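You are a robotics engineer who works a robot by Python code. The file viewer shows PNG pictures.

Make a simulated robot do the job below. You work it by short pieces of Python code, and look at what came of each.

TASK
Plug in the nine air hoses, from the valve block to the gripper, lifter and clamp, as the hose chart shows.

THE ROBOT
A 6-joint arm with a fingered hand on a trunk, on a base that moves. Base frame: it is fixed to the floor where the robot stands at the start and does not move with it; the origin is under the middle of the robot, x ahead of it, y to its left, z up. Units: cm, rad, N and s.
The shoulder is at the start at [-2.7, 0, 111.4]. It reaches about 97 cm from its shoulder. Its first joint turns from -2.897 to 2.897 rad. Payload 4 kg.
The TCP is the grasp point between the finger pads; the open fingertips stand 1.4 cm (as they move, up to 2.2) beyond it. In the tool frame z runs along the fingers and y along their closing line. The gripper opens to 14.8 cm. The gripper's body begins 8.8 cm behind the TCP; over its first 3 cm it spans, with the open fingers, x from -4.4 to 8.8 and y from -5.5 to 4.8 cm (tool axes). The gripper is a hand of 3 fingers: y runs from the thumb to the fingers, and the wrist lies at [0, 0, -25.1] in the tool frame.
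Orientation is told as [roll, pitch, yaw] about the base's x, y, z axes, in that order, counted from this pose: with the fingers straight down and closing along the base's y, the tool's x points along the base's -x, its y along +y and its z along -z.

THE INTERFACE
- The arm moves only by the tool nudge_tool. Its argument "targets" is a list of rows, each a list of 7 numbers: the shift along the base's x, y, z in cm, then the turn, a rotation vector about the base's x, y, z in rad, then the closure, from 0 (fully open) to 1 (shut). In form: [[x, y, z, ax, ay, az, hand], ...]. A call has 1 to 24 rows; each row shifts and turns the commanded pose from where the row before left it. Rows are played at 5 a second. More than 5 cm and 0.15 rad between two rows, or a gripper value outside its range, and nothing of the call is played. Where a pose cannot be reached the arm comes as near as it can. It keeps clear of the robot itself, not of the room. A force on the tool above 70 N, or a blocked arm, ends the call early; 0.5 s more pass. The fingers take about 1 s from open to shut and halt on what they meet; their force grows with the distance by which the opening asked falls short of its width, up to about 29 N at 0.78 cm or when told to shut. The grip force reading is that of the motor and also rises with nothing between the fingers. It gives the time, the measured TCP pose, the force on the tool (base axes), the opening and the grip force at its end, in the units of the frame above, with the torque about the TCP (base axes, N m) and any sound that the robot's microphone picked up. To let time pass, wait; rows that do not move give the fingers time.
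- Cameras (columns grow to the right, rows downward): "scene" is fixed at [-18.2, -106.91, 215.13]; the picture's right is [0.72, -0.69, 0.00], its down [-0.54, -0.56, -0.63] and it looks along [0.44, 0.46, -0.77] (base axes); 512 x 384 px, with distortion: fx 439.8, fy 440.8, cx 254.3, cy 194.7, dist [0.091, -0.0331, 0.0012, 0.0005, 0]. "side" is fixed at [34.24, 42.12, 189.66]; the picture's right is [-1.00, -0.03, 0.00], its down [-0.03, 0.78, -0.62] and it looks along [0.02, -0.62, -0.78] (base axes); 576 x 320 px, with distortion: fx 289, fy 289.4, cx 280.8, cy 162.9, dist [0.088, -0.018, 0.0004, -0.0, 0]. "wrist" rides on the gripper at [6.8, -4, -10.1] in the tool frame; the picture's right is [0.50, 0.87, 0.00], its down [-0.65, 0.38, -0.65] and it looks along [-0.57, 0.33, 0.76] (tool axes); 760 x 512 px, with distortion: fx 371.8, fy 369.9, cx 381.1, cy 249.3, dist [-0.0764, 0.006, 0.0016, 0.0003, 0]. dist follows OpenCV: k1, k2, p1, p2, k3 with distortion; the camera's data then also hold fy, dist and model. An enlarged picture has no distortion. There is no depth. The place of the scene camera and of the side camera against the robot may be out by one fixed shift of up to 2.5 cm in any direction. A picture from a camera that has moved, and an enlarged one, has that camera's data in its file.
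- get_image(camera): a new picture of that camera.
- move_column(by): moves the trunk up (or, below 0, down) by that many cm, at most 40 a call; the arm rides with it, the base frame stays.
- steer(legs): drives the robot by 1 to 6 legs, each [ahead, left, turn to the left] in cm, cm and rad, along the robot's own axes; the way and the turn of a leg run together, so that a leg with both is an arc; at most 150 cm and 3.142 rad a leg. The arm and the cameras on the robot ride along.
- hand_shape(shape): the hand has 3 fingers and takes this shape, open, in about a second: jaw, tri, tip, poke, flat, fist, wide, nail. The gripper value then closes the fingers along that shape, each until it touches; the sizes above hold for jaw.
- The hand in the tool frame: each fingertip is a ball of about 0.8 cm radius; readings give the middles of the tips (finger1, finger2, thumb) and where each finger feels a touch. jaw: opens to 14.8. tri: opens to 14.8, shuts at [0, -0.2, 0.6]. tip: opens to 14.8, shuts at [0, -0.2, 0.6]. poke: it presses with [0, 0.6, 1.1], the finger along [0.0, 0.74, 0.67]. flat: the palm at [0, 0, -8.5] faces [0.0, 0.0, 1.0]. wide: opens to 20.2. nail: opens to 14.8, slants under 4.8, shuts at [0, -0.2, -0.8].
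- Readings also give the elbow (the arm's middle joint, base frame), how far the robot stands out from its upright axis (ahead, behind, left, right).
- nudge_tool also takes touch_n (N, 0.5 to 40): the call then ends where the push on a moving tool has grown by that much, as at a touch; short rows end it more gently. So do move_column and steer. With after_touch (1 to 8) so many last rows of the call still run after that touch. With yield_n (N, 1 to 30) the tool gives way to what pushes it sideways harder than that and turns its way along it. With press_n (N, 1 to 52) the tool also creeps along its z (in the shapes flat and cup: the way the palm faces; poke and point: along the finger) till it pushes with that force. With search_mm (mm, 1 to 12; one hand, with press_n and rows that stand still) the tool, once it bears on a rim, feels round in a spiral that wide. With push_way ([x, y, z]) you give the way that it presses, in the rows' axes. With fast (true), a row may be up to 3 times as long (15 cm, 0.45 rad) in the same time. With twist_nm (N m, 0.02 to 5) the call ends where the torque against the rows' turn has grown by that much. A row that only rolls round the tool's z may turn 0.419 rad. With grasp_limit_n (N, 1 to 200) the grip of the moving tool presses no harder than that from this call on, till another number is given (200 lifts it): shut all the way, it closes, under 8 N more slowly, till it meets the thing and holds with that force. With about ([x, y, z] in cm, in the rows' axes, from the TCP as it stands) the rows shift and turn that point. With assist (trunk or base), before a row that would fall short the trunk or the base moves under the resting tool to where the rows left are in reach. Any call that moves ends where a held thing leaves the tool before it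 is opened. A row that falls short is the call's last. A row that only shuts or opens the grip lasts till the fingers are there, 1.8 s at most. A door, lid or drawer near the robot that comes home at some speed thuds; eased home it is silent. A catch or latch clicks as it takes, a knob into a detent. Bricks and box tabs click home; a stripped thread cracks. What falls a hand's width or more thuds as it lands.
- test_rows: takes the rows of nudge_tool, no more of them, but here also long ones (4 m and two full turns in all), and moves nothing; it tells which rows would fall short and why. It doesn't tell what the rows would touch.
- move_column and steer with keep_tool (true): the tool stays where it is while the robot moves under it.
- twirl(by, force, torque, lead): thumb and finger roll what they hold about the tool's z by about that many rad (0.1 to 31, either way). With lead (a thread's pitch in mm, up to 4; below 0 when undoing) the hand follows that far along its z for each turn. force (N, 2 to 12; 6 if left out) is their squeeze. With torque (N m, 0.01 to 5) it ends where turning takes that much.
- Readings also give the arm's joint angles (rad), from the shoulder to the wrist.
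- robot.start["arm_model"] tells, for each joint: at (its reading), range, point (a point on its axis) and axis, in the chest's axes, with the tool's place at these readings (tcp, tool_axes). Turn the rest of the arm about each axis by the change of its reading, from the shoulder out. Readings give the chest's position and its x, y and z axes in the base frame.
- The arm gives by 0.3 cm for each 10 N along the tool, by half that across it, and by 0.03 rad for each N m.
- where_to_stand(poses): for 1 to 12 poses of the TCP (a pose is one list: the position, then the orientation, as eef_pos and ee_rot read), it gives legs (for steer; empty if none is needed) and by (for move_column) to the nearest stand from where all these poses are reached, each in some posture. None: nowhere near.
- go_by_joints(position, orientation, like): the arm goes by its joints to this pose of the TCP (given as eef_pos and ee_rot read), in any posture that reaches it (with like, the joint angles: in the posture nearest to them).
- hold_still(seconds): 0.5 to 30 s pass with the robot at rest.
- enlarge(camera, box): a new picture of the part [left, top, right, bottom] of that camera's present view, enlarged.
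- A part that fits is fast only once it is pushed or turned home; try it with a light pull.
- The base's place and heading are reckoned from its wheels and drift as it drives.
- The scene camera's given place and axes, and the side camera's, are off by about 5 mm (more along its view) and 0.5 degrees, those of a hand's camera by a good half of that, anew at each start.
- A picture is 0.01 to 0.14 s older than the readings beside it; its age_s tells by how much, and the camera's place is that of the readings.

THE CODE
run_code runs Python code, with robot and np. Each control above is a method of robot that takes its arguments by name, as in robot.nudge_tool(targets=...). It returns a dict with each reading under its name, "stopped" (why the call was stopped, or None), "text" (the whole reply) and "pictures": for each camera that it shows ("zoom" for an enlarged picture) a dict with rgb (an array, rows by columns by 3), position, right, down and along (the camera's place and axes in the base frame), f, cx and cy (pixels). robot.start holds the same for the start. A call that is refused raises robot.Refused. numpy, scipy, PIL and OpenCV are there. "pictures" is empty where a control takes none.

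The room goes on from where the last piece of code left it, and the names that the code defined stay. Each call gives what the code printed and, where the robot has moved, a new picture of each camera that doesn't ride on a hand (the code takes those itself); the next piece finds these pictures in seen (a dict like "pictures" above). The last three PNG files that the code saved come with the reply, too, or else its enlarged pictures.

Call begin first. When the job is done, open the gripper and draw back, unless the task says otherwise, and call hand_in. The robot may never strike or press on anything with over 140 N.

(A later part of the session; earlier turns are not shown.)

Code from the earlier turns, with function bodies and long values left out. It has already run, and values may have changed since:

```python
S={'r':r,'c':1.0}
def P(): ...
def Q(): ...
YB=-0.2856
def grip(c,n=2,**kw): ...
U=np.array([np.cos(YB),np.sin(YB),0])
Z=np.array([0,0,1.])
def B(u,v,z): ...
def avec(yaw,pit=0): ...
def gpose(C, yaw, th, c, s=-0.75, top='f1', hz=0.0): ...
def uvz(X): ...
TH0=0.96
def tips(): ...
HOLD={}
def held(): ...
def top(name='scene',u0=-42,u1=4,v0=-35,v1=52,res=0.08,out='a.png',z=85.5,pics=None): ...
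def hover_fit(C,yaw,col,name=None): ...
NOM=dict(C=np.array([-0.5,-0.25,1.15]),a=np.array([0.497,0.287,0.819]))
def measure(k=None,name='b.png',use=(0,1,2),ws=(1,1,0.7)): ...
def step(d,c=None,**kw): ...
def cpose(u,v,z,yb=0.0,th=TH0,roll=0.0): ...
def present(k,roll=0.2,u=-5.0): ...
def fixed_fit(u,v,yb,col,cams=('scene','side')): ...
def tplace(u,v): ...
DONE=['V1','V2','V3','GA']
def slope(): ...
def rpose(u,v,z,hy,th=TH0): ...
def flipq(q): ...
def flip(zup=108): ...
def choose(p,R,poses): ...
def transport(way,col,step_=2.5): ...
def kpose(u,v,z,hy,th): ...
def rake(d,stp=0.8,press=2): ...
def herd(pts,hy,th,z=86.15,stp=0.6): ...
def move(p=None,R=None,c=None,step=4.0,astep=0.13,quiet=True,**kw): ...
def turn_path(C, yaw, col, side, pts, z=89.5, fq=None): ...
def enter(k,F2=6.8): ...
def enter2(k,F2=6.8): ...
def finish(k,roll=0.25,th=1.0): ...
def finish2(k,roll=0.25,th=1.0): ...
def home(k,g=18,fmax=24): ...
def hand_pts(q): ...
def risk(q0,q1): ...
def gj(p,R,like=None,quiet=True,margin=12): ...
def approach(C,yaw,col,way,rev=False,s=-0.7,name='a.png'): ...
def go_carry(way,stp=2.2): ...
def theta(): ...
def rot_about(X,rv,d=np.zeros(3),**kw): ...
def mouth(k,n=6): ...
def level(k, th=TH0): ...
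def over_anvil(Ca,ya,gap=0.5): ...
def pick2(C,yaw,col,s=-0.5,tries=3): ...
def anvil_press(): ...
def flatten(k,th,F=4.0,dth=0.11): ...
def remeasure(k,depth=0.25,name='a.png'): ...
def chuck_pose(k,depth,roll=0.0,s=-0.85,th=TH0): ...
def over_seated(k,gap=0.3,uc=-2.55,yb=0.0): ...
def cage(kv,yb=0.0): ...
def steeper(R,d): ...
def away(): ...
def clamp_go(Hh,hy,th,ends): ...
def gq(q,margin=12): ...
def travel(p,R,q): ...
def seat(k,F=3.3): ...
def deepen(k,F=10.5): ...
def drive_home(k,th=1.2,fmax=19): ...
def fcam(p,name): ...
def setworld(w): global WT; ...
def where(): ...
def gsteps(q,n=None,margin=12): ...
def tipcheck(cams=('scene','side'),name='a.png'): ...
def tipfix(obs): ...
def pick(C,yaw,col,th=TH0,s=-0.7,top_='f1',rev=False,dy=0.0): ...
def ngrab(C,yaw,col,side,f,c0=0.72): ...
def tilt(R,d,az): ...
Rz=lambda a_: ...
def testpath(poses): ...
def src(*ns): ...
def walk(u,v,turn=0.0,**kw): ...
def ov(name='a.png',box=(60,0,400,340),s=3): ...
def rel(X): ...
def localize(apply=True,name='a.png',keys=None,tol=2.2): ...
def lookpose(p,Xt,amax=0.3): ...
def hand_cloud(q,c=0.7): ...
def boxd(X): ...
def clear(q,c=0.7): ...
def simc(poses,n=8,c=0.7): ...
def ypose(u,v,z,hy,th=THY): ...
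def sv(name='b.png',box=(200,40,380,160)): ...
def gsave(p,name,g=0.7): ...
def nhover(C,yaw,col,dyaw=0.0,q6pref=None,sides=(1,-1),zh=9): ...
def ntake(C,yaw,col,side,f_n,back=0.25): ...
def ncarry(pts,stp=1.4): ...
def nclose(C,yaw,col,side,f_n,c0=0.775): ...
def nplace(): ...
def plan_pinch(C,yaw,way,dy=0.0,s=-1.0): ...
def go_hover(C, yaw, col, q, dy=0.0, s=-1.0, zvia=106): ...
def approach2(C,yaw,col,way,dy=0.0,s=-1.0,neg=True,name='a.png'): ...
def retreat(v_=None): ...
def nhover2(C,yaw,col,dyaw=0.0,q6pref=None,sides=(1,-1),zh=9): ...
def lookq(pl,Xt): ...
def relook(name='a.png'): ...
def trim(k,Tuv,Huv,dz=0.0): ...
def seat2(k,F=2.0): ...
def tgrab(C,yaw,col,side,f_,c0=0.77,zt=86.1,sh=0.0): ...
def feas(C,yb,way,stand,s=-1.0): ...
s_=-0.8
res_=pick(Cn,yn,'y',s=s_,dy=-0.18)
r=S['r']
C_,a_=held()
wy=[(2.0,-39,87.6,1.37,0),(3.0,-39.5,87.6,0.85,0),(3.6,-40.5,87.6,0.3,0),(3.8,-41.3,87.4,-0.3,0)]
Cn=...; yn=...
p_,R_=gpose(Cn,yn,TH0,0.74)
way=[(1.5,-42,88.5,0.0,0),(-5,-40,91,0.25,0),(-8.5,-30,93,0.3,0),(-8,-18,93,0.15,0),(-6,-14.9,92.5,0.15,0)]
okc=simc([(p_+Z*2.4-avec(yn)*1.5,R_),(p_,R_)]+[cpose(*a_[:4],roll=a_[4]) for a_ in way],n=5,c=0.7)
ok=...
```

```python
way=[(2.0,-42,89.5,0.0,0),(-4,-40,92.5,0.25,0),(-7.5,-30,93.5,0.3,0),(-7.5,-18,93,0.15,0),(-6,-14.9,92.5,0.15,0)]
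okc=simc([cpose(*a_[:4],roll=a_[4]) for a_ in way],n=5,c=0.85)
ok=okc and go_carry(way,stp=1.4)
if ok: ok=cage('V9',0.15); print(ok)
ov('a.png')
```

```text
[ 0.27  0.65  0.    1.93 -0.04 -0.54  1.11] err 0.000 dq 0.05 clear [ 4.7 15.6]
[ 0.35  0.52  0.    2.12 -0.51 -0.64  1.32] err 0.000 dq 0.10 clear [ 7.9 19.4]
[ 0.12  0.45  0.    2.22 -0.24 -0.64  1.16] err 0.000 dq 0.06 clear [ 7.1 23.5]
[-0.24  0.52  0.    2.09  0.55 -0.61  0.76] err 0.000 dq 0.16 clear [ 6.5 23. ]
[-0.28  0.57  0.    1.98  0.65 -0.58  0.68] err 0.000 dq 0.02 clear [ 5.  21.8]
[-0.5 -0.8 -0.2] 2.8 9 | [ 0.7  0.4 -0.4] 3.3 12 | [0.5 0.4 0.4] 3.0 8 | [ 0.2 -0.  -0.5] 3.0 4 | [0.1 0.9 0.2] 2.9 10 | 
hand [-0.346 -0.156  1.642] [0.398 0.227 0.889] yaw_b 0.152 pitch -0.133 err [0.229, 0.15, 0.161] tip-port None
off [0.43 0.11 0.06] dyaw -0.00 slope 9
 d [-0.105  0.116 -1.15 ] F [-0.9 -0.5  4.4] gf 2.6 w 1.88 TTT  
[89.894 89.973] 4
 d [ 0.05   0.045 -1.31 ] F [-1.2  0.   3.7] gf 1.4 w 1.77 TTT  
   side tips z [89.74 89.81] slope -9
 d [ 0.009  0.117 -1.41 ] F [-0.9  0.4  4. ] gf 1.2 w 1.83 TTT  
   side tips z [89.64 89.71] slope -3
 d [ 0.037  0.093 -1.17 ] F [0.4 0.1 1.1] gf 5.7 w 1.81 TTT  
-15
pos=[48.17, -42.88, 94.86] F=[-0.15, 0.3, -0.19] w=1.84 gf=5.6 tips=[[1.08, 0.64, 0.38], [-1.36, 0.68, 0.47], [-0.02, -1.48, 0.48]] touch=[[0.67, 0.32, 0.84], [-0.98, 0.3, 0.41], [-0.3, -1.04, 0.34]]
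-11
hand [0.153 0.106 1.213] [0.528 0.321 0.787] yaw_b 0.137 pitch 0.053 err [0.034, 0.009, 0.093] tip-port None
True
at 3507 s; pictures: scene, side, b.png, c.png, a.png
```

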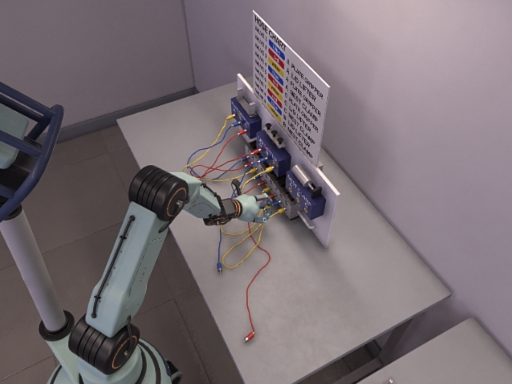

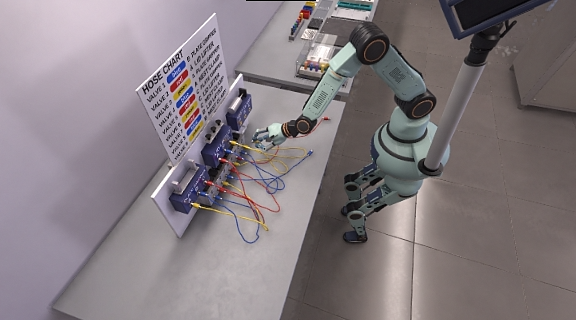

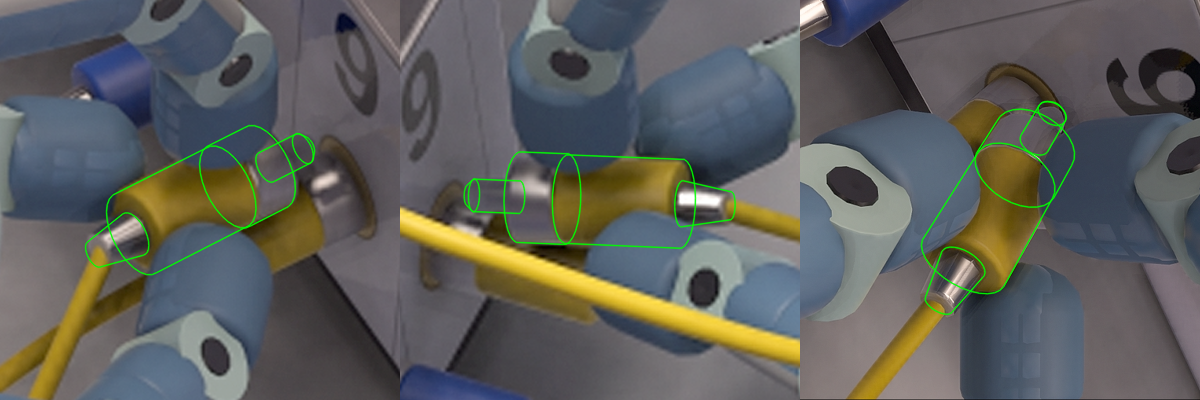

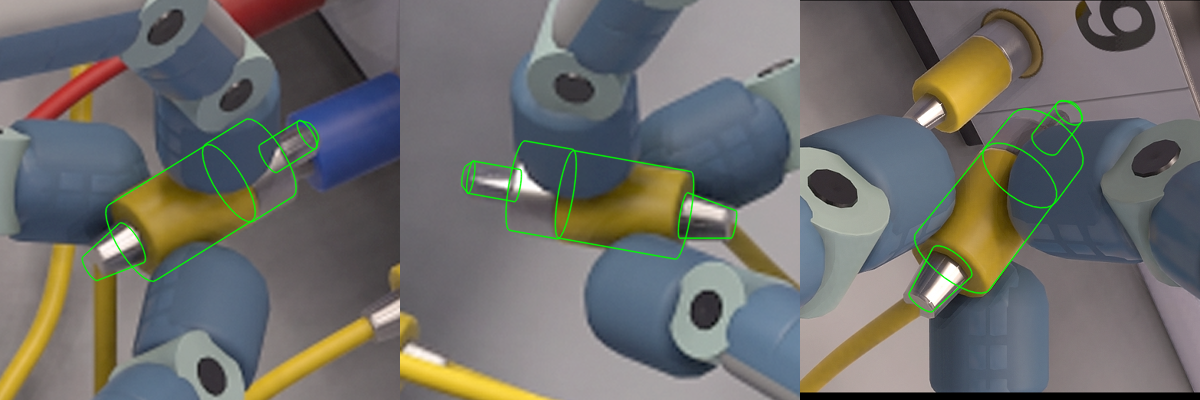

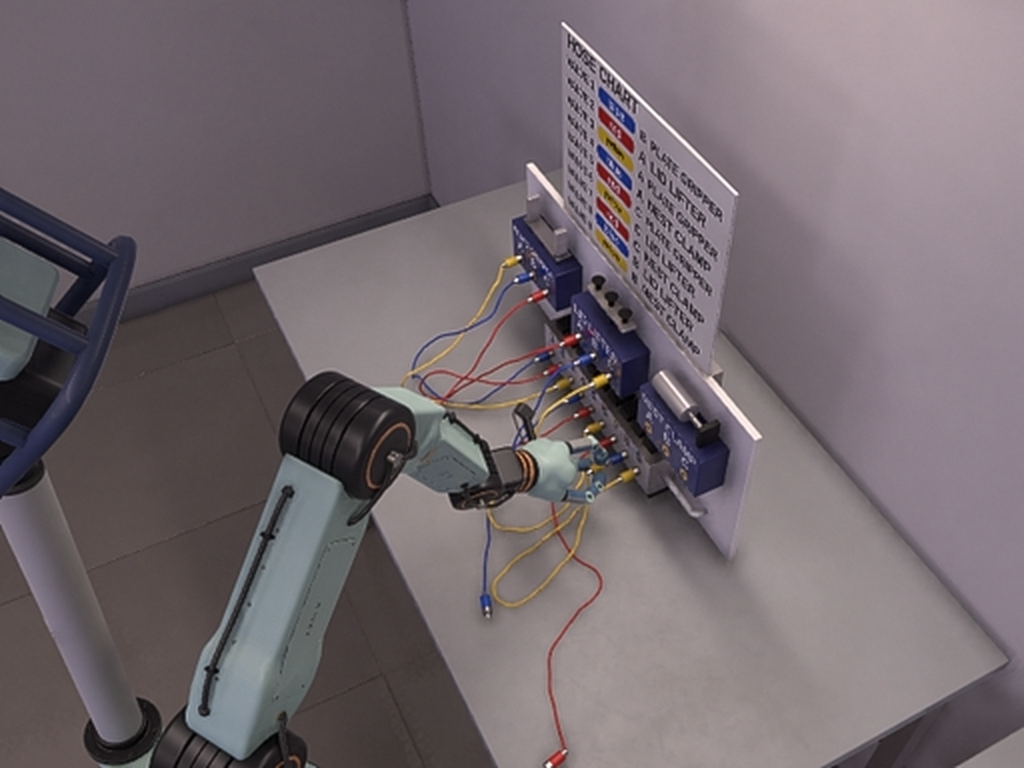

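```python
ok=go_carry([(-8,-18,98,0.05,0.1),(-7,-21,101.5,0,0.2)],stp=2.0)
if ok: present('NB',roll=0.2)
```

```text
[0.7 0.4 0.4] 5.2 -11 | [ 0.5 -1.  -0.9] 5.7 -8 | 
hand [0.04  0.01  1.127] [0.479 0.271 0.835] yaw_b 0.007 pitch -0.030 err [0.068, 0.039, 0.057] tip-port [-2.929  0.172  0.051]
pos=[50.49, -50.57, 102.38] F=[-0.08, -0.06, -0.21] w=1.79 gf=5.6 tips=[[1.06, 0.65, 0.49], [-1.24, 0.79, 0.42], [-0.02, -1.48, 0.48]] touch=[[0.62, 0.32, 0.94], [-0.99, 0.29, 0.42], [-0.21, -0.86, 0.42]]
[-0.141  0.384  0.     1.997  0.59  -0.433  0.873]
hand [-0.038  0.041  1.171] [0.494 0.267 0.827] yaw_b 0.015 pitch 0.016 err [0.042, 0.032, 0.083] tip-port [-0.521 -0.149  0.237]
at 3512 s; pictures: scene, side, b.png, a.png
```

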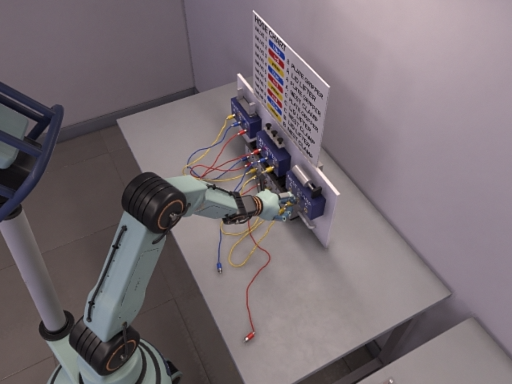

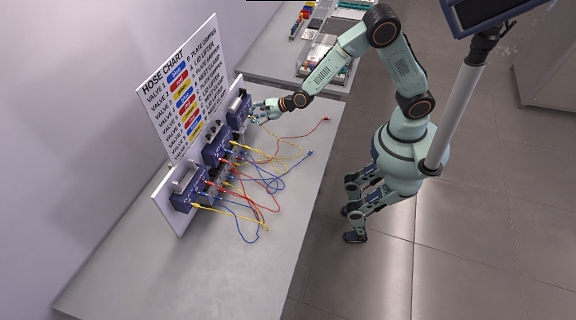

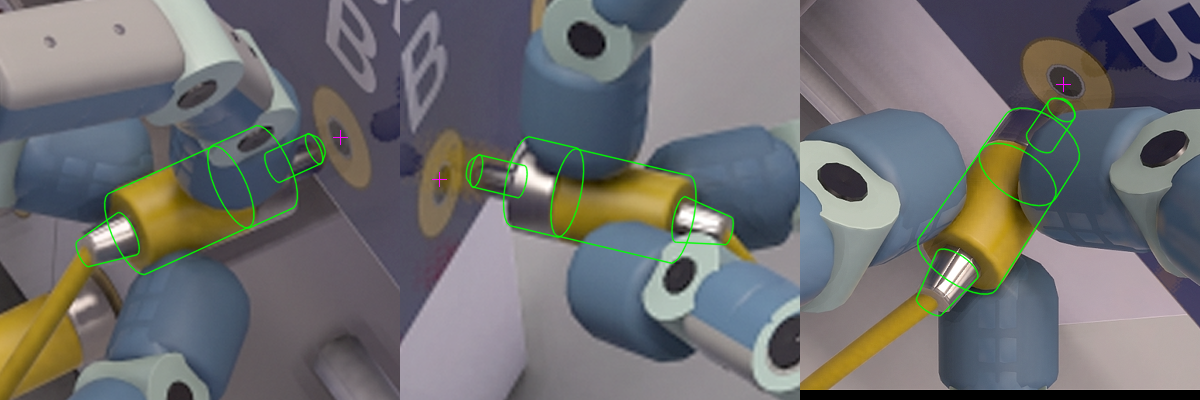

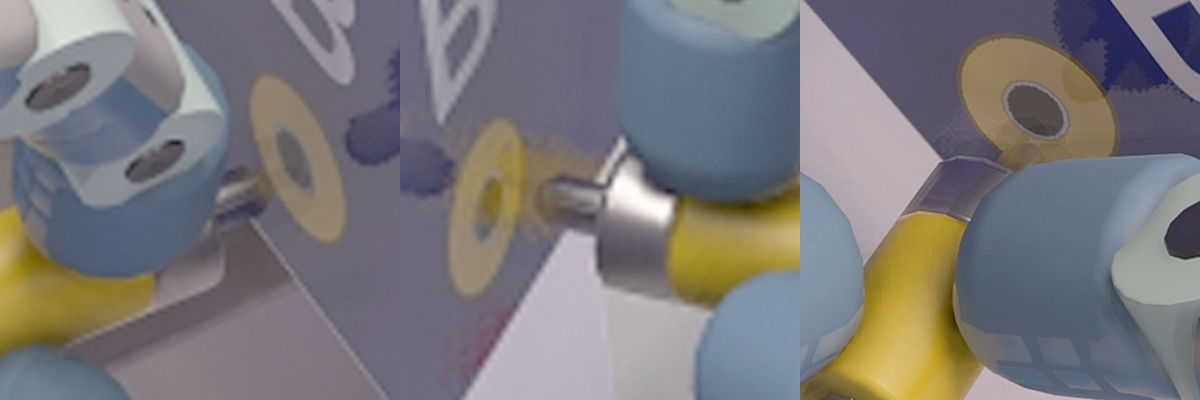

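```python
d=trim('NB',[(268,185),(538,198)],[(295,161),(488,207)])
if d[0]<-0.4: step(U*(-d[0]-0.3))
seat2('NB'); print([uvz(t) for t in tips()])
```

```text
tip-hole [-0.456 -0.199  0.091]
 d [ 0.442 -0.21  -0.19 ] F [-2.1 -0.  -0.2] gf 8.2 w 1.79 TTT  
[array([ -2.005, -21.33 , 102.874]), array([ -3.13 , -22.23 , 100.828]), array([ -3.023, -19.7  , 101.493])]
at 3518 s; pictures: scene, side, b.png, a.png
```

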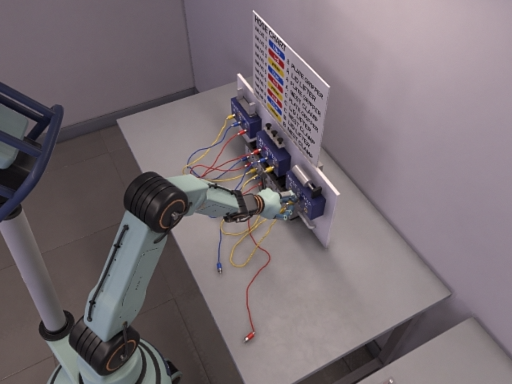

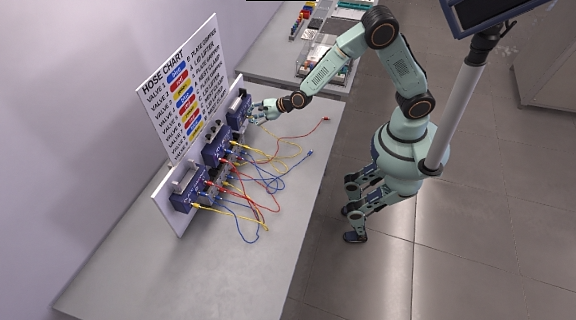

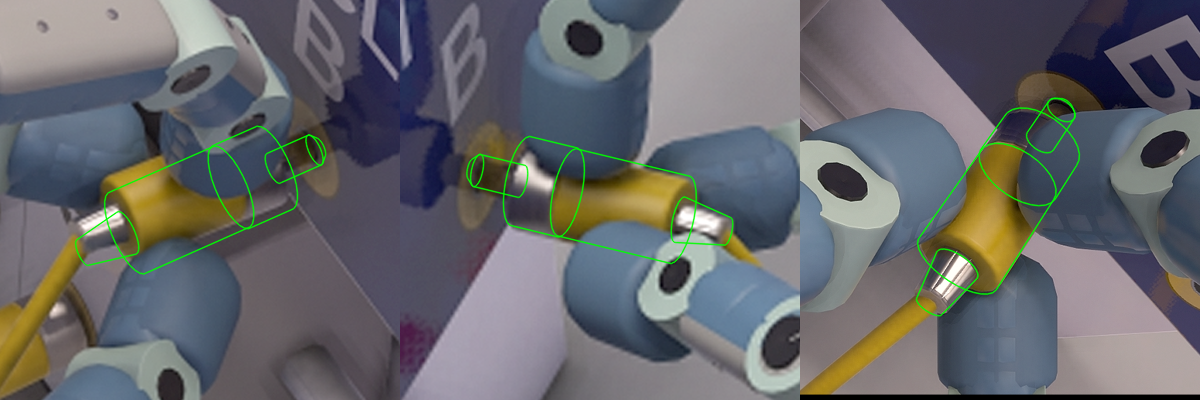

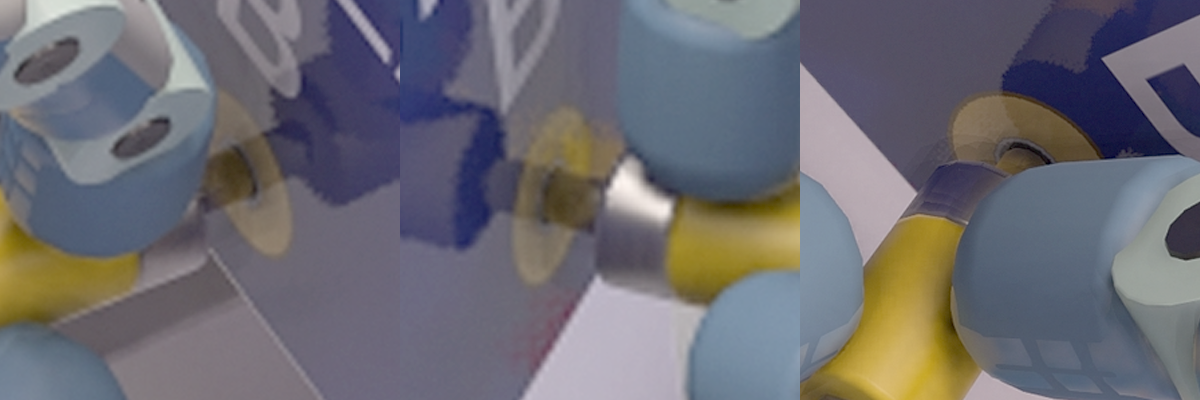

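```python
print(drive_home('NB',th=1.2,fmax=18)); print(DONE)
```

```text
th 1.11 -8 d [ 0.328 -0.024 -0.13 ] F [-1.1  0.4 -0.8] gf 5.5 w 1.78 TTT  
th 1.19 -10 d [ 0.226 -0.031 -0.02 ] F [-3.  -0.1 -0.9] gf 7.9 w 1.79 TTT  
 d [ 0.383 -0.071 -0.01 ] F [-4.  -0.7 -0.2] gf 12.2 w 1.74 TTT  
 d [ 0.405 -0.075  0.04 ] F [-4.6 -0.3  0.2] gf 16.6 w 1.71 TTT  
 d [ 0.529 -0.114 -0.08 ] F [-6.2 -0.8  1.1] gf 16.2 w 1.71 TTT  
 d [ 0.514 -0.211 -0.18 ] F [-6.7 -0.2  1.2] gf 16.0 w 1.79 TTT  
 d [ 0.612 -0.112 -0.03 ] F [-9.2 -0.1  0.3] gf 15.8 w 1.79 TTT  
 d [ 0.636 -0.126 -0.01 ] F [-9.6 -0.2 -0.1] gf 16.2 w 1.83 TTT  
 d [ 0.844 -0.203 -0.01 ] F [-12.   -0.3   0.4] gf 16.1 w 1.85 TTT  
 d [ 1.029 -0.121 -0.19 ] F [-9.   0.4 -0.4] gf 16.5 w 1.85 TTT  snap
 d [ 1.076 -0.139 -0.11 ] F [-12.6  -0.7  -0.2] gf 16.0 w 1.87 TTT  
pull test d [ 0.948 -0.164 -0.13 ] F [ 4.6 -0.4 -1.2] gf 16.4 w 1.81 TTT  
 d [-0.287 -0.162  0.38 ] F [ 0.7 -0.1  0.4] gf 0.0 w 2.66   
 d [-2.706 -0.154  4.24 ] F [-0.3  0.1 -0.4] gf 0.0 w 2.91   
True
['V1', 'V2', 'V3', 'V4', 'V5', 'V6', 'LA', 'GA', 'GB', 'GC', 'V7', 'V8', 'V9', 'LC', 'LB', 'NB']
at 3539 s; pictures: scene, side, c.png
```

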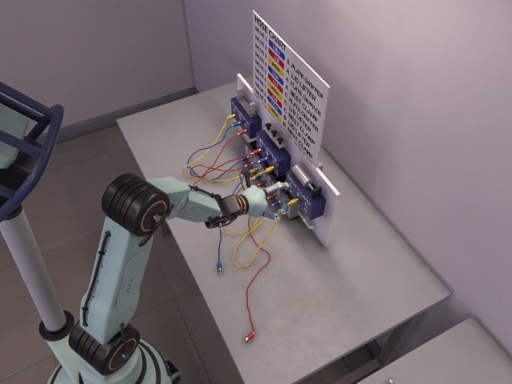

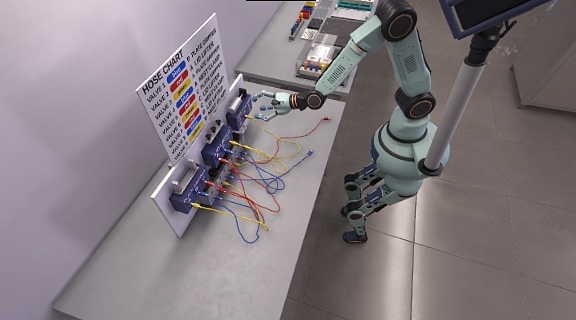

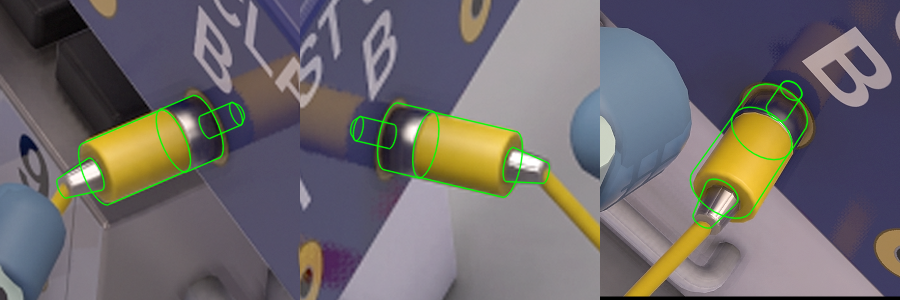

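```python
move(P()+Z*2,step=2); retreat(-28)
top('side',-42,8,-62,10,0.07,'a.png')
```

```text
at 3541 s; pictures: scene, side, a.png
```

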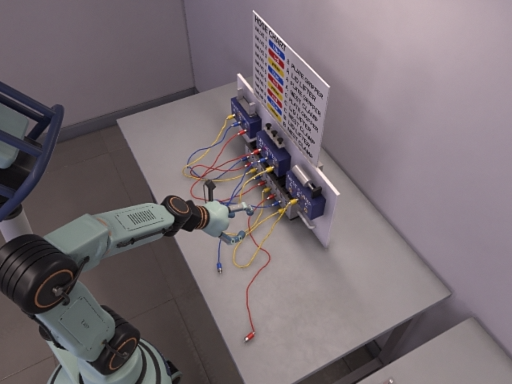

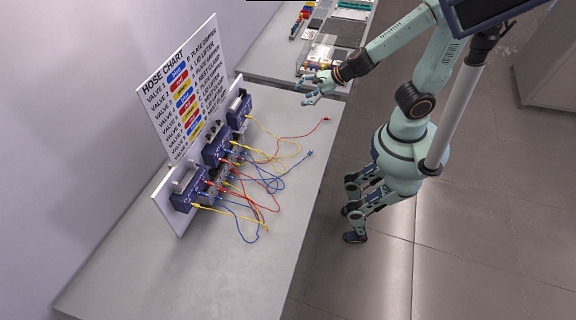

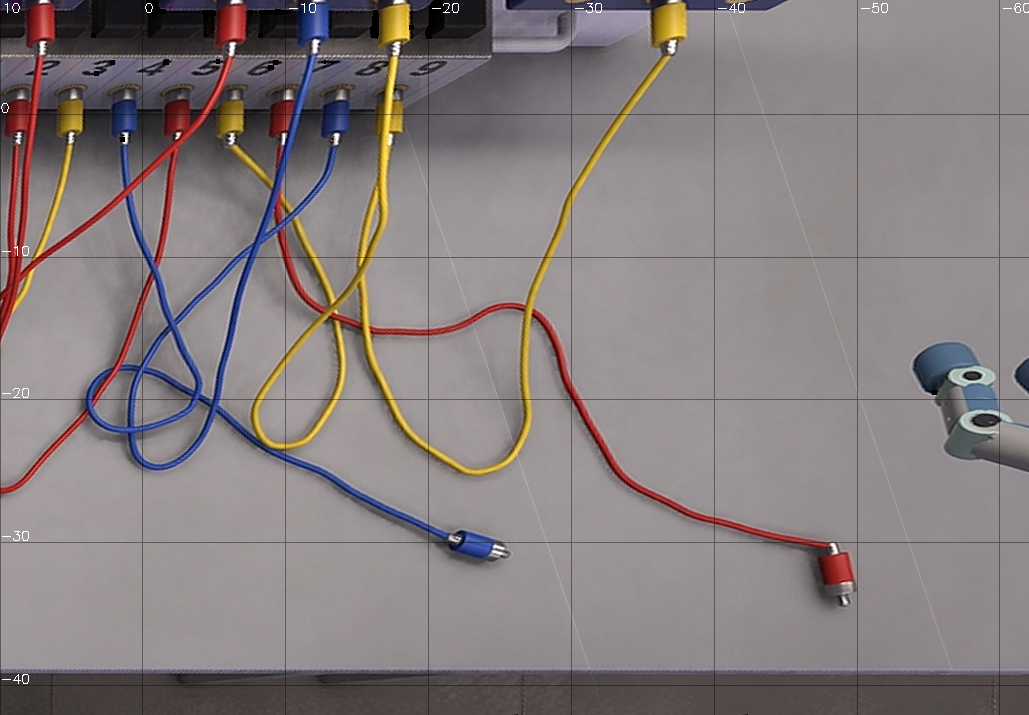

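```python
CR,yR=fixed_fit(-32,-48.6,-3.0,'r'); yb=(yR-YB+np.pi)%(2*np.pi)-np.pi; yb=yb if yb<0 else yb-2*np.pi; print(yb)
for stand in [(-65,-30),(-65,-20),(-65,-12),(-64,-5)]:
    way=[(-31.5,-48,90,yb,0),(-30,-48,91,-2.2,0),(-27,-46,92,-1.2,0),(-25,-40,93,-0.2,0),(-24,-25,94,0.5,0),(-16,-15,93,0.2,0),(-6,-14.9,92.5,0.1,0),(-10,-16,105,0,0),(-5,-25.8,101.5,0,0.2)]
    print(stand,feas(CR,yb,way,stand)[:2])
```

```text
fixed fit [-32.157 -48.29   85.63 ] yaw_b -2.85 err 0.18
-2.84984616124882
(-65, -30) [(0.235, 1.0, 0.42, [0.46, 0.9, 0.0, 1.5, 2.79, -1.49, 0.73]), (0.418, 1.02, 0.36, [0.46, 0.9, 0.0, 1.5, -0.35, 1.49, -2.41])]
(-65, -20) [(0.099, 0.96, 0.35, [0.62, 0.97, 0.0, 1.37, 2.68, -1.51, 0.6]), (0.572, 1.02, 0.27, [0.62, 0.97, 0.0, 1.37, -0.46, 1.51, -2.54])]
(-65, -12) [(0.0, 0.93, 0.37, [0.74, 1.05, 0.0, 1.19, 2.61, -1.55, 0.48]), (0.692, 1.02, 0.17, [0.74, 1.05, 0.0, 1.19, -0.53, 1.55, -2.66])]
(-64, -5) [(0.0, 0.91, 0.45, [0.84, 1.14, 0.0, 1.02, 2.55, -1.58, 0.37]), (0.786, 1.02, 0.01, [0.84, 1.14, 0.0, 1.02, -0.59, 1.58, -2.78])]
at 3541 s; pictures: 4291_zoom.png, 4292_zoom.png
```

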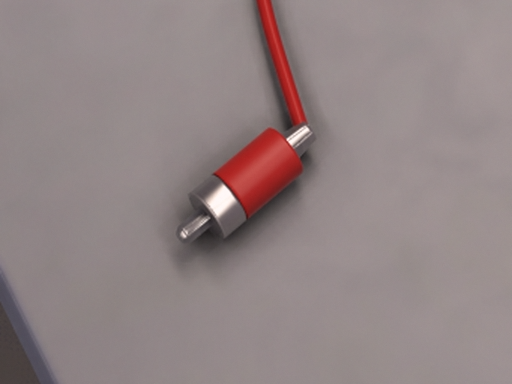

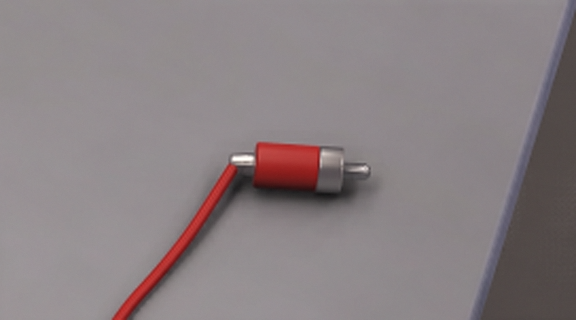

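```python
uR=uvz(CR)
walk(-65.5,-9)
pl=B(-19,-22,111); Rl,ql=lookq(pl,B(0,-21,97)); travel(pl,Rl,ql); grip(0.15,1); localize(name='c.png')
Cn,yn=fixed_fit(uR[0],uR[1],-2.85,'r',cams=('side','scene'))
yb=-2.85
way=[(-31.5,-48,90,yb,0),(-30,-48,91,-2.2,0),(-27,-46,92,-1.2,0),(-25,-40,93,-0.2,0),(-24,-25,94,0.4,0),(-16,-15,93,0.15,0),(-6,-14.7,92.5,0.08,0)]
way2=[(-10,-16,105,0,0),(-5,-25.8,101.5,0,0.2)]
print(feas(Cn,yb,way+way2,uvz(np.r_[S['r']['robot x, y, heading'][:2],0])[:2]))
```

```text
None None
robot u -64.9 v -9.1 heading_b 0.269 [45.6, 28.5, 36.0, 26.0]
two-step risk 21.3
['NA', 'NC'] shift uv [0.12 0.45] turn 0.0039 dz 0.04 rms 0.008 cm
robot u -65.0 v -9.3 heading_b 0.265 [49.2, 28.5, 36.0, 31.8]
fixed fit [-32.164 -48.287  85.63 ] yaw_b -2.85 err 0.16
[(0.0, 0.93, 0.39, [0.77, 1.09, 0.0, 1.11, 2.59, -1.57, 0.44]), (0.665, 1.02, 0.13, [0.77, 1.09, 0.0, 1.11, -0.55, 1.57, -2.71])]
at 3556 s; pictures: scene, side, c.png
```

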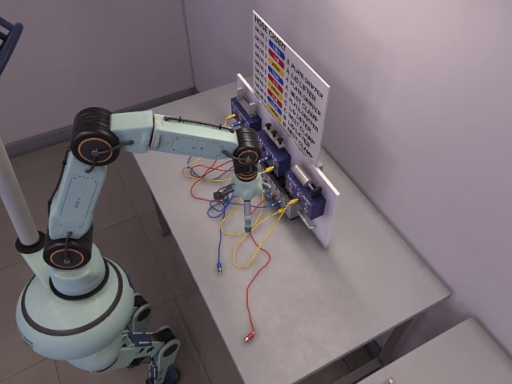

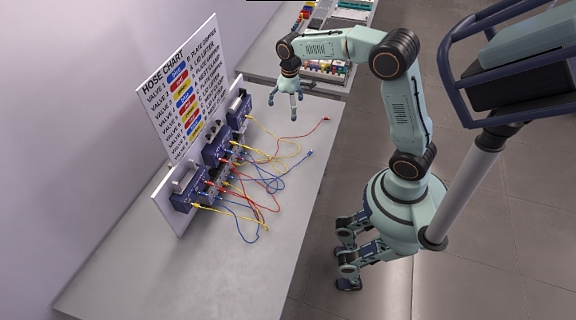

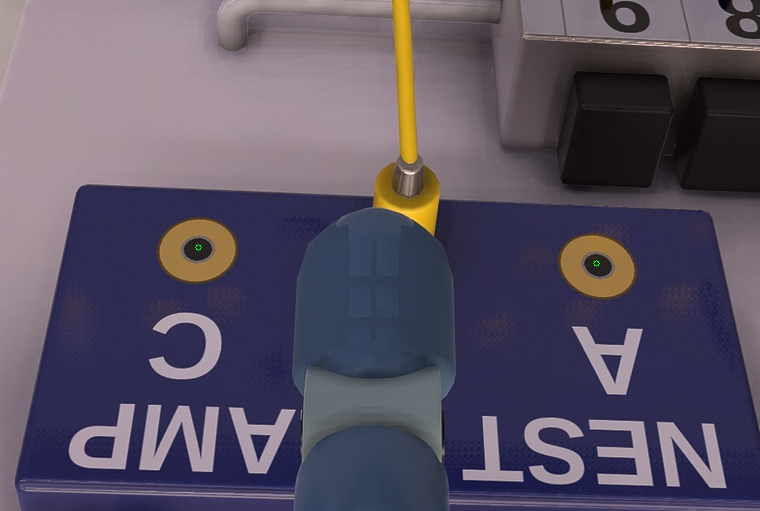

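```python
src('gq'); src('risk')
grip(0.6,1); r=move(B(-32,-40,112),step=4); print(Q())
Cn,yn=approach2(Cn,yn,'r',way+way2)
```

```text
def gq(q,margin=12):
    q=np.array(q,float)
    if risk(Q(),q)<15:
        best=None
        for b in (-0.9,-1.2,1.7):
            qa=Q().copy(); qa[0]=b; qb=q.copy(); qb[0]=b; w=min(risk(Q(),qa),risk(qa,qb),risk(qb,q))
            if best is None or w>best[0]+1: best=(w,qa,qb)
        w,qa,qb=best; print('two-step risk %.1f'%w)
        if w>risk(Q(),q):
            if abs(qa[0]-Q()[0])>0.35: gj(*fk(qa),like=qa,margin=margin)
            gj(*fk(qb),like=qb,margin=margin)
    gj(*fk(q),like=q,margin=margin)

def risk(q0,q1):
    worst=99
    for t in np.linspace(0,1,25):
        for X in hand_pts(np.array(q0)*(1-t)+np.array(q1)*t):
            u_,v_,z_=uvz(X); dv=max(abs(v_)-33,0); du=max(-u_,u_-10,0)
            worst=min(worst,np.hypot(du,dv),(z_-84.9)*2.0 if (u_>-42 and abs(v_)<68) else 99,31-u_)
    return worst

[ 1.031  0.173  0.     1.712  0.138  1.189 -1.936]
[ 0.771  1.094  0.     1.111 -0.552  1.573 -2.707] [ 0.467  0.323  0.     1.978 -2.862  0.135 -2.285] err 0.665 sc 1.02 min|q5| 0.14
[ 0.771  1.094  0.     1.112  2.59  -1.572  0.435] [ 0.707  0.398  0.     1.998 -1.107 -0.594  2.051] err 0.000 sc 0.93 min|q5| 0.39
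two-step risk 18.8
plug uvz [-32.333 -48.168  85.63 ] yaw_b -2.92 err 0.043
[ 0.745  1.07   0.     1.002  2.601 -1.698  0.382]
at 3571 s; pictures: scene, side, a.png
```

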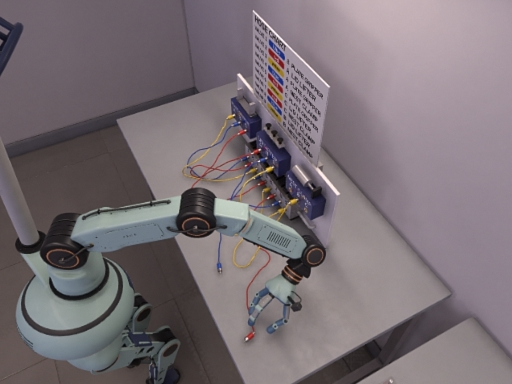

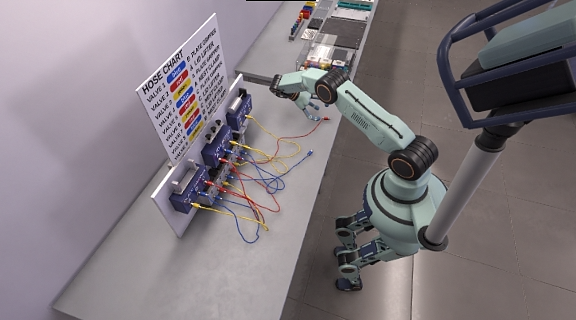

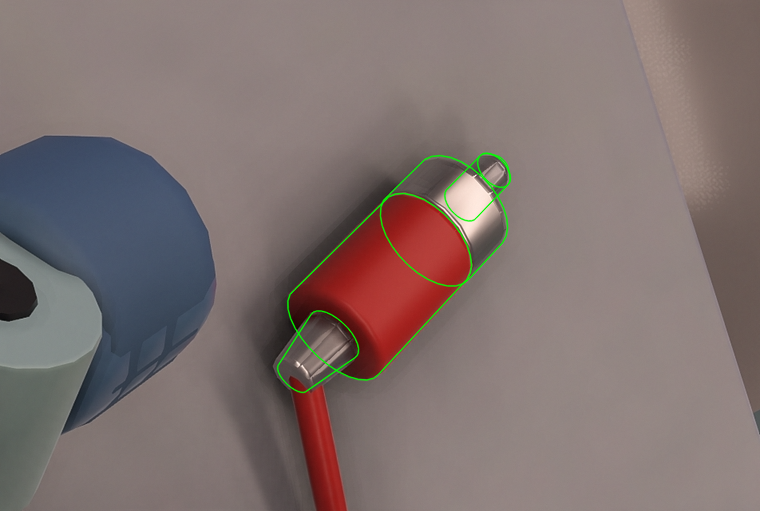

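```python
ok=pick2(Cn,yn,'r',s=-1.0); print(ok)
if ok:
    way[0]=(-31.5,-48,89.5,-2.88,0)
    okc=simc([cpose(*a_[:4],roll=a_[4]) for a_ in way],n=5,c=0.85)
    ok=okc and go_carry(way[:4],stp=1.4)
    measure(None,'b.png')
```

```text
plug uvz [-32.322 -48.26   85.63 ] yaw_b -2.91 err 0.038
touch at tips z [88.561 85.991 86.048] [None, None, [-0.55, -2.41, 1.53]]
pos=[17.12, -68.76, 86.8] F=[-0.07, -0.92, 4.82] w=1.48 gf=4.6 tips=[[0.8, 0.39, 0.32], [-1.17, 1.01, 0.57], [-0.02, -1.4, 0.57]] touch=[None, [-0.99, 0.37, 0.64], [-0.41, -1.1, 0.81]]
[87.343 86.055 85.887]
pos=[17.22, -68.94, 88.63] F=[-0.27, -0.01, 0.01] w=1.24 gf=1.8 tips=[[0.83, 0.51, 0.34], [-1.07, 0.94, 0.59], [-0.05, -1.52, 0.61]] touch=[None, [-1.03, 0.23, 0.7], [-0.33, -1.05, 0.64]]
slope 15
weak pinch, again
pos=[17.27, -68.62, 86.79] F=[0.1, 0.4, 0.8] w=1.26 gf=3.3 tips=[[0.67, 0.33, 0.36], [-1.11, 0.94, 0.61], [-0.05, -1.52, 0.61]] touch=[None, [-0.85, 0.38, 0.66], [-0.27, -1.05, 0.71]] STOP stopped in row 7: the force on the tool changed by as much as was aske
plug uvz [-32.565 -47.628  85.63 ] yaw_b 3.46 err 0.036
touch at tips z [88.605 85.971 85.941] [None, None, [-0.55, -2.23, 1.53]]
pos=[16.76, -68.09, 86.81] F=[0.48, -1.7, 4.4] w=1.8 gf=4.0 tips=[[0.76, 0.5, 0.29], [-1.34, 0.87, 0.49], [0.01, -1.51, 0.51]] touch=[None, [-0.98, 0.31, 0.47], [-0.33, -1.27, 1.06]]
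[87.389 85.93  85.91 ]
pos=[16.78, -68.19, 88.64] F=[0.02, 0.19, -0.35] w=1.74 gf=2.7 tips=[[1.04, 0.63, 0.35], [-1.51, 0.68, 0.6], [-0.03, -1.57, 0.46]] touch=[None, [-1.14, 0.19, 0.55], [-0.32, -1.08, 0.55]]
slope -1
True
[ 0.78  1.05  0.    1.08  2.61 -1.65  0.41] err 0.000 dq 0.02 clear [13.8 11.6]
[ 0.65  0.76  0.    1.65  2.2  -1.15  0.36] err 0.000 dq 0.12 clear [12.   9.4]
[ 0.71  0.49  0.    2.29  0.88 -0.73  0.89] err 0.000 dq 0.36 clear [15.9 14.9]
[ 1.13  0.48  0.    2.39 -0.82 -0.89  1.34] err 0.000 dq 0.36 clear [23.5 32.6]
[ 1.03  0.43  0.    2.4  -1.32 -1.    1.36] err 0.000 dq 0.11 clear [23.1 38.5]
[ 0.52  0.4   0.    2.46 -0.5  -0.84  1.22] err 0.000 dq 0.17 clear [14.9 31.7]
[ 0.42  0.51  0.    2.16 -0.37 -0.64  1.26] err 0.000 dq 0.06 clear [ 4.9 21.9]
[ 0.3  0.2 -0.6] 2.7 12 | [-0.3  0.6  0.7] 2.9 10 | [-0.3  0.1  0.5] 2.9 13 | [ 0.1  0.  -0.2] 3.1 10 | 
hand [-0.394 -0.298  1.237] [0.515 0.228 0.827] yaw_b -0.147 pitch -0.017 err [0.074, 0.021, 0.081] tip-port None
at 3609 s; pictures: scene, side, a.png, b.png
```

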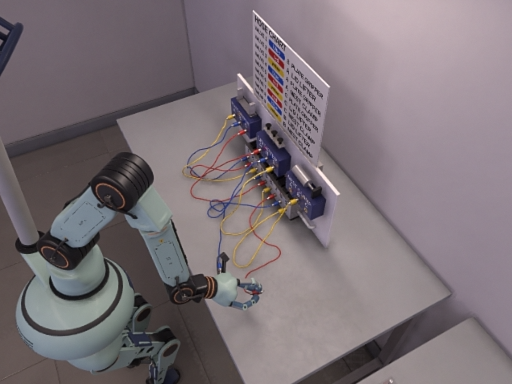

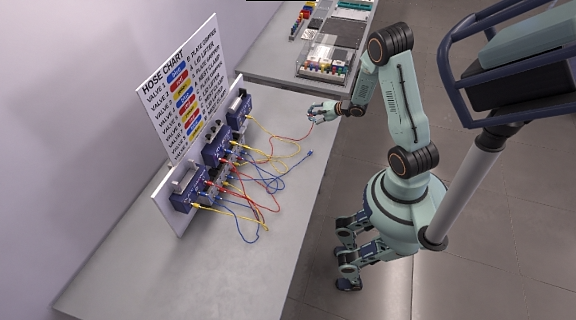

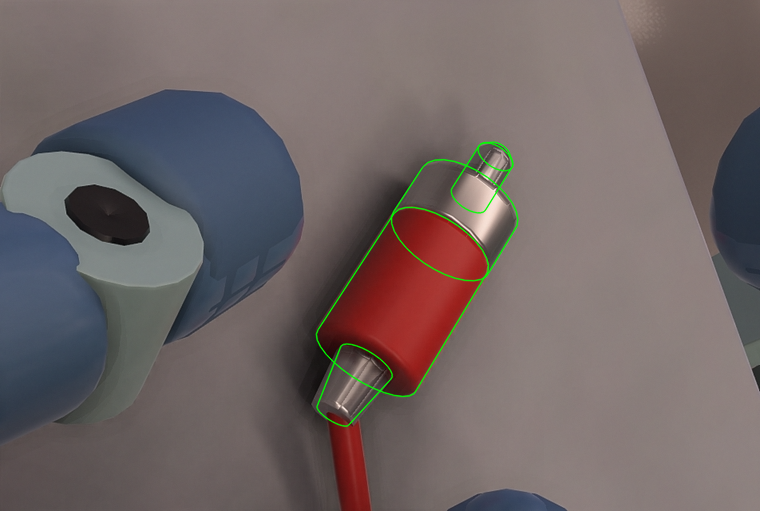

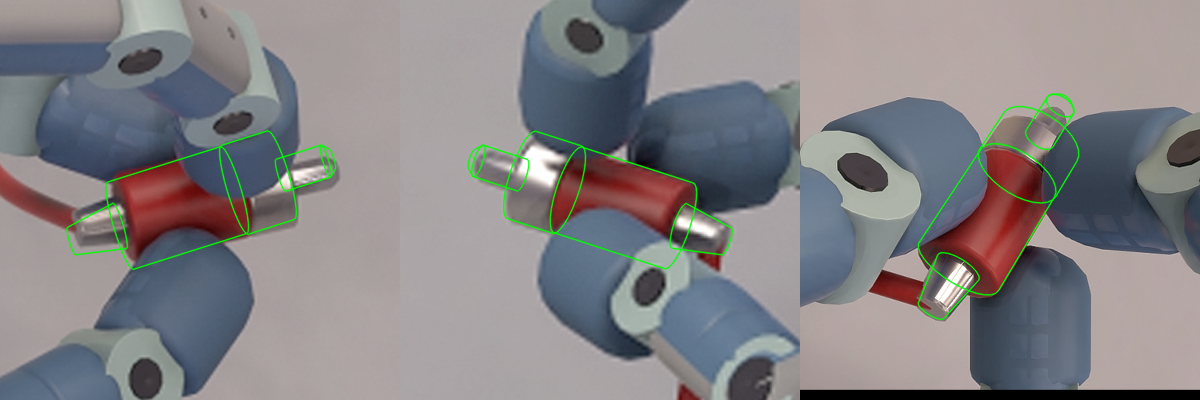

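```python
ok=go_carry([(-25,-27,94,0.3,0),(-21,-17,94,0.2,0),(-13,-14.5,93,0.1,0),(-6,-14.7,92.5,0.08,0)],stp=1.4)
if ok: ok=cage('V9',0.08); print(ok)
ov('a.png')
```

```text
[ 0.7  0.4 -0.1] 3.0 12 | [0.5 0.1 0.9] 2.8 4 | [0.3 0.8 0.1] 2.8 14 | [ 0.2 -1.1 -1. ] 3.4 8 | 
hand [-0.527 -0.318  1.196] [0.45  0.258 0.855] yaw_b 0.083 pitch -0.064 err [0.046, 0.032, 0.051] tip-port None
off [ 0.39 -0.08 -0.16] dyaw -0.00 slope 15
 d [-0.135 -0.037 -0.94 ] F [ 0.6 -0.   0.9] gf 2.7 w 1.81 -TT  
[90.346 90.252] 9
 d [-0.062 -0.038 -0.88 ] F [-1.1  0.2  2.1] gf 1.4 w 1.7 -TT  
   side tips z [90.21 90.31] slope 1
 d [-0.06   0.108 -1.08 ] F [-0.6 -0.3  2.5] gf 1.5 w 1.7 -TT  
   side tips z [90.01 90.11] slope -3
 d [ 0.119  0.095 -1.26 ] F [-1.2  0.9  3.4] gf 1.0 w 1.71 TTT  
   side tips z [89.83 89.93] slope -5
 d [ 0.004  0.177 -1.44 ] F [-1.7 -0.4  4.2] gf 1.6 w 1.71 TTT  
   side tips z [89.65 89.75] slope -8
 d [-0.011  0.08  -1.56 ] F [-1.4  0.3  5.2] gf 1.4 w 1.8 TTT  
   side tips z [89.69 89.63] slope -16
 d [-0.047 -0.054 -1.41 ] F [ 0.1  0.2 -0.4] gf 5.8 w 1.8 TTT  
-26
pos=[48.58, -42.72, 94.99] F=[-0.13, -0.28, 0.18] w=1.8 gf=5.6 tips=[[1.25, 0.73, 0.48], [-1.19, 0.83, 0.52], [0.01, -1.45, 0.54]] touch=[[1.0, 0.59, 1.04], [-0.86, 0.31, 0.39], [-0.05, -0.91, 0.37]]
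-19
hand [ 0.048 -0.074  0.693] [0.558 0.29  0.777] yaw_b 0.111 pitch 0.067 err [0.045, 0.059, 0.117] tip-port None
True
at 3631 s; pictures: scene, side, b.png, c.png, a.png
```

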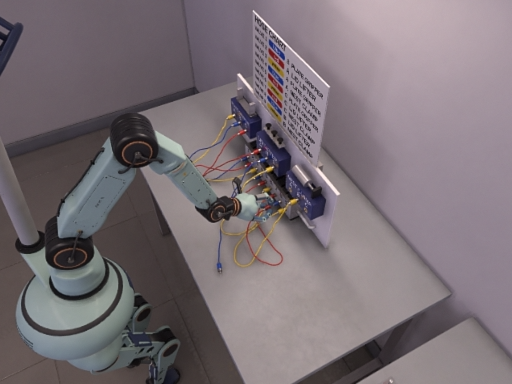

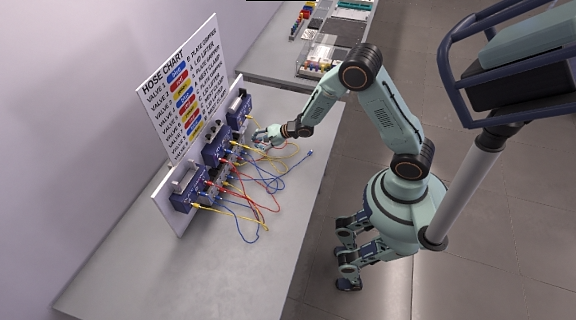

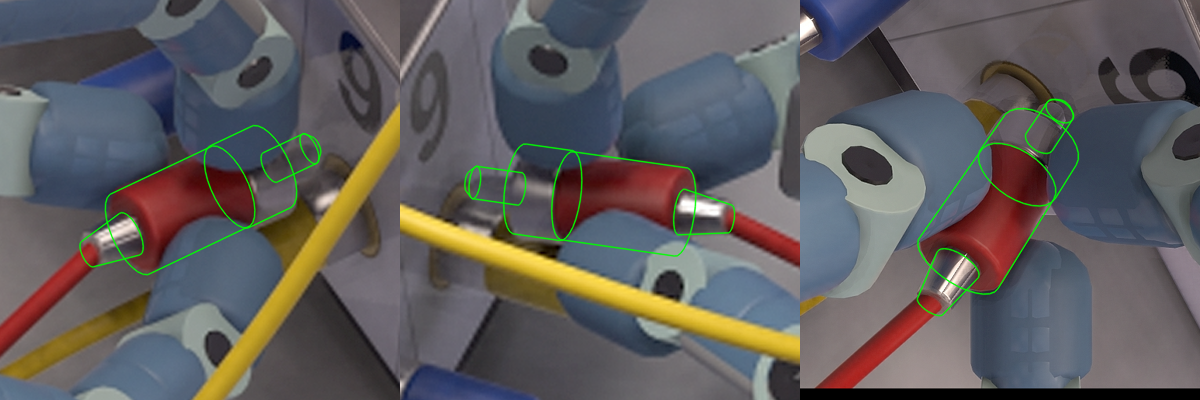

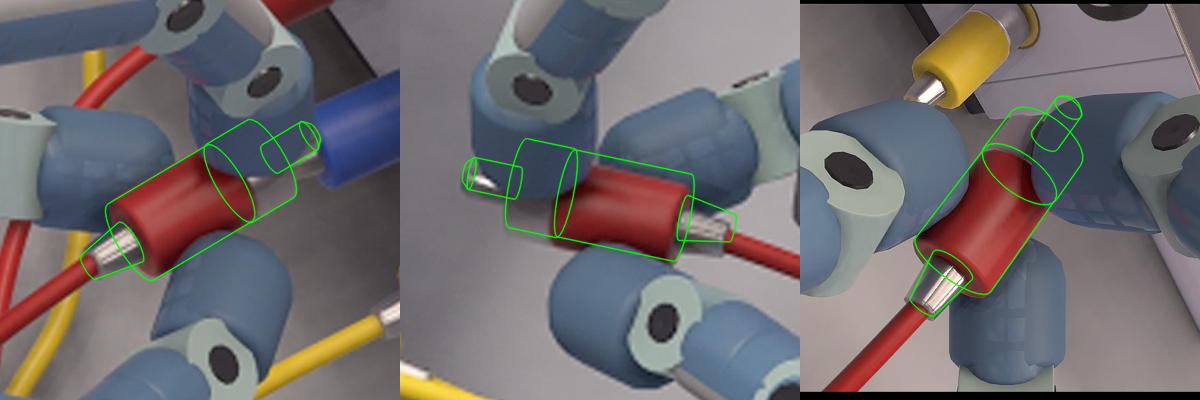

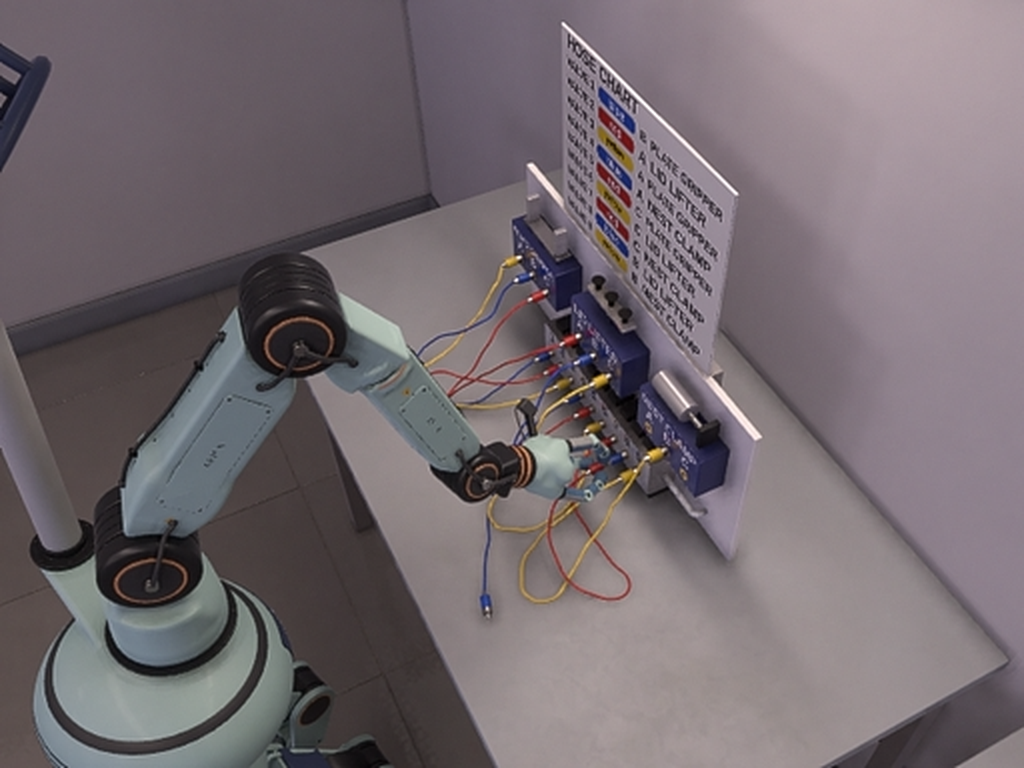

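```python
ok=go_carry([(-10,-14.5,99,0.05,0),(-11.5,-16,105,0,0),(-11.5,-25.8,105,0,0.1),(-7.5,-25.8,102.3,0,0.15)],stp=2.0)
if ok: present('NC',roll=0.15); print(theta(),[uvz(t) for t in tips()])
```

```text
[ 1.1 -0.   0.2] 5.9 -18 | [ 0.1  0.3 -0.6] 5.6 -12 | [ 0.1 -0.5 -0.5] 5.6 -13 | [ 0.5 -0.5 -0.4] 5.5 -15 | 
hand [-0.084 -0.121  0.692] [0.577 0.312 0.755] yaw_b 0.001 pitch 0.115 err [0.057, 0.043, 0.086] tip-port [-2.94  -0.049  0.471]
pos=[49.95, -54.98, 102.14] F=[-0.01, 0.47, 0.11] w=1.62 gf=6.1 tips=[[1.29, 0.6, 0.5], [-1.32, 0.76, 0.55], [0.03, -1.53, 0.54]] touch=[[0.89, 0.53, 1.22], [-0.89, 0.27, 0.55], [-0.19, -1.03, 0.48]]
[ 0.658  0.429  0.     1.855 -1.4   -0.438  2.353]
hand [-0.016 -0.186  0.581] [0.591 0.294 0.751] yaw_b 0.022 pitch 0.006 err [0.049, 0.054, 0.074] tip-port [-0.607 -0.032  0.191]
0.8607578445223579 [array([ -1.977, -26.104, 102.887]), array([ -3.398, -27.258, 101.019]), array([ -3.341, -24.634, 101.436])]
at 3639 s; pictures: scene, side, b.png, a.png
```

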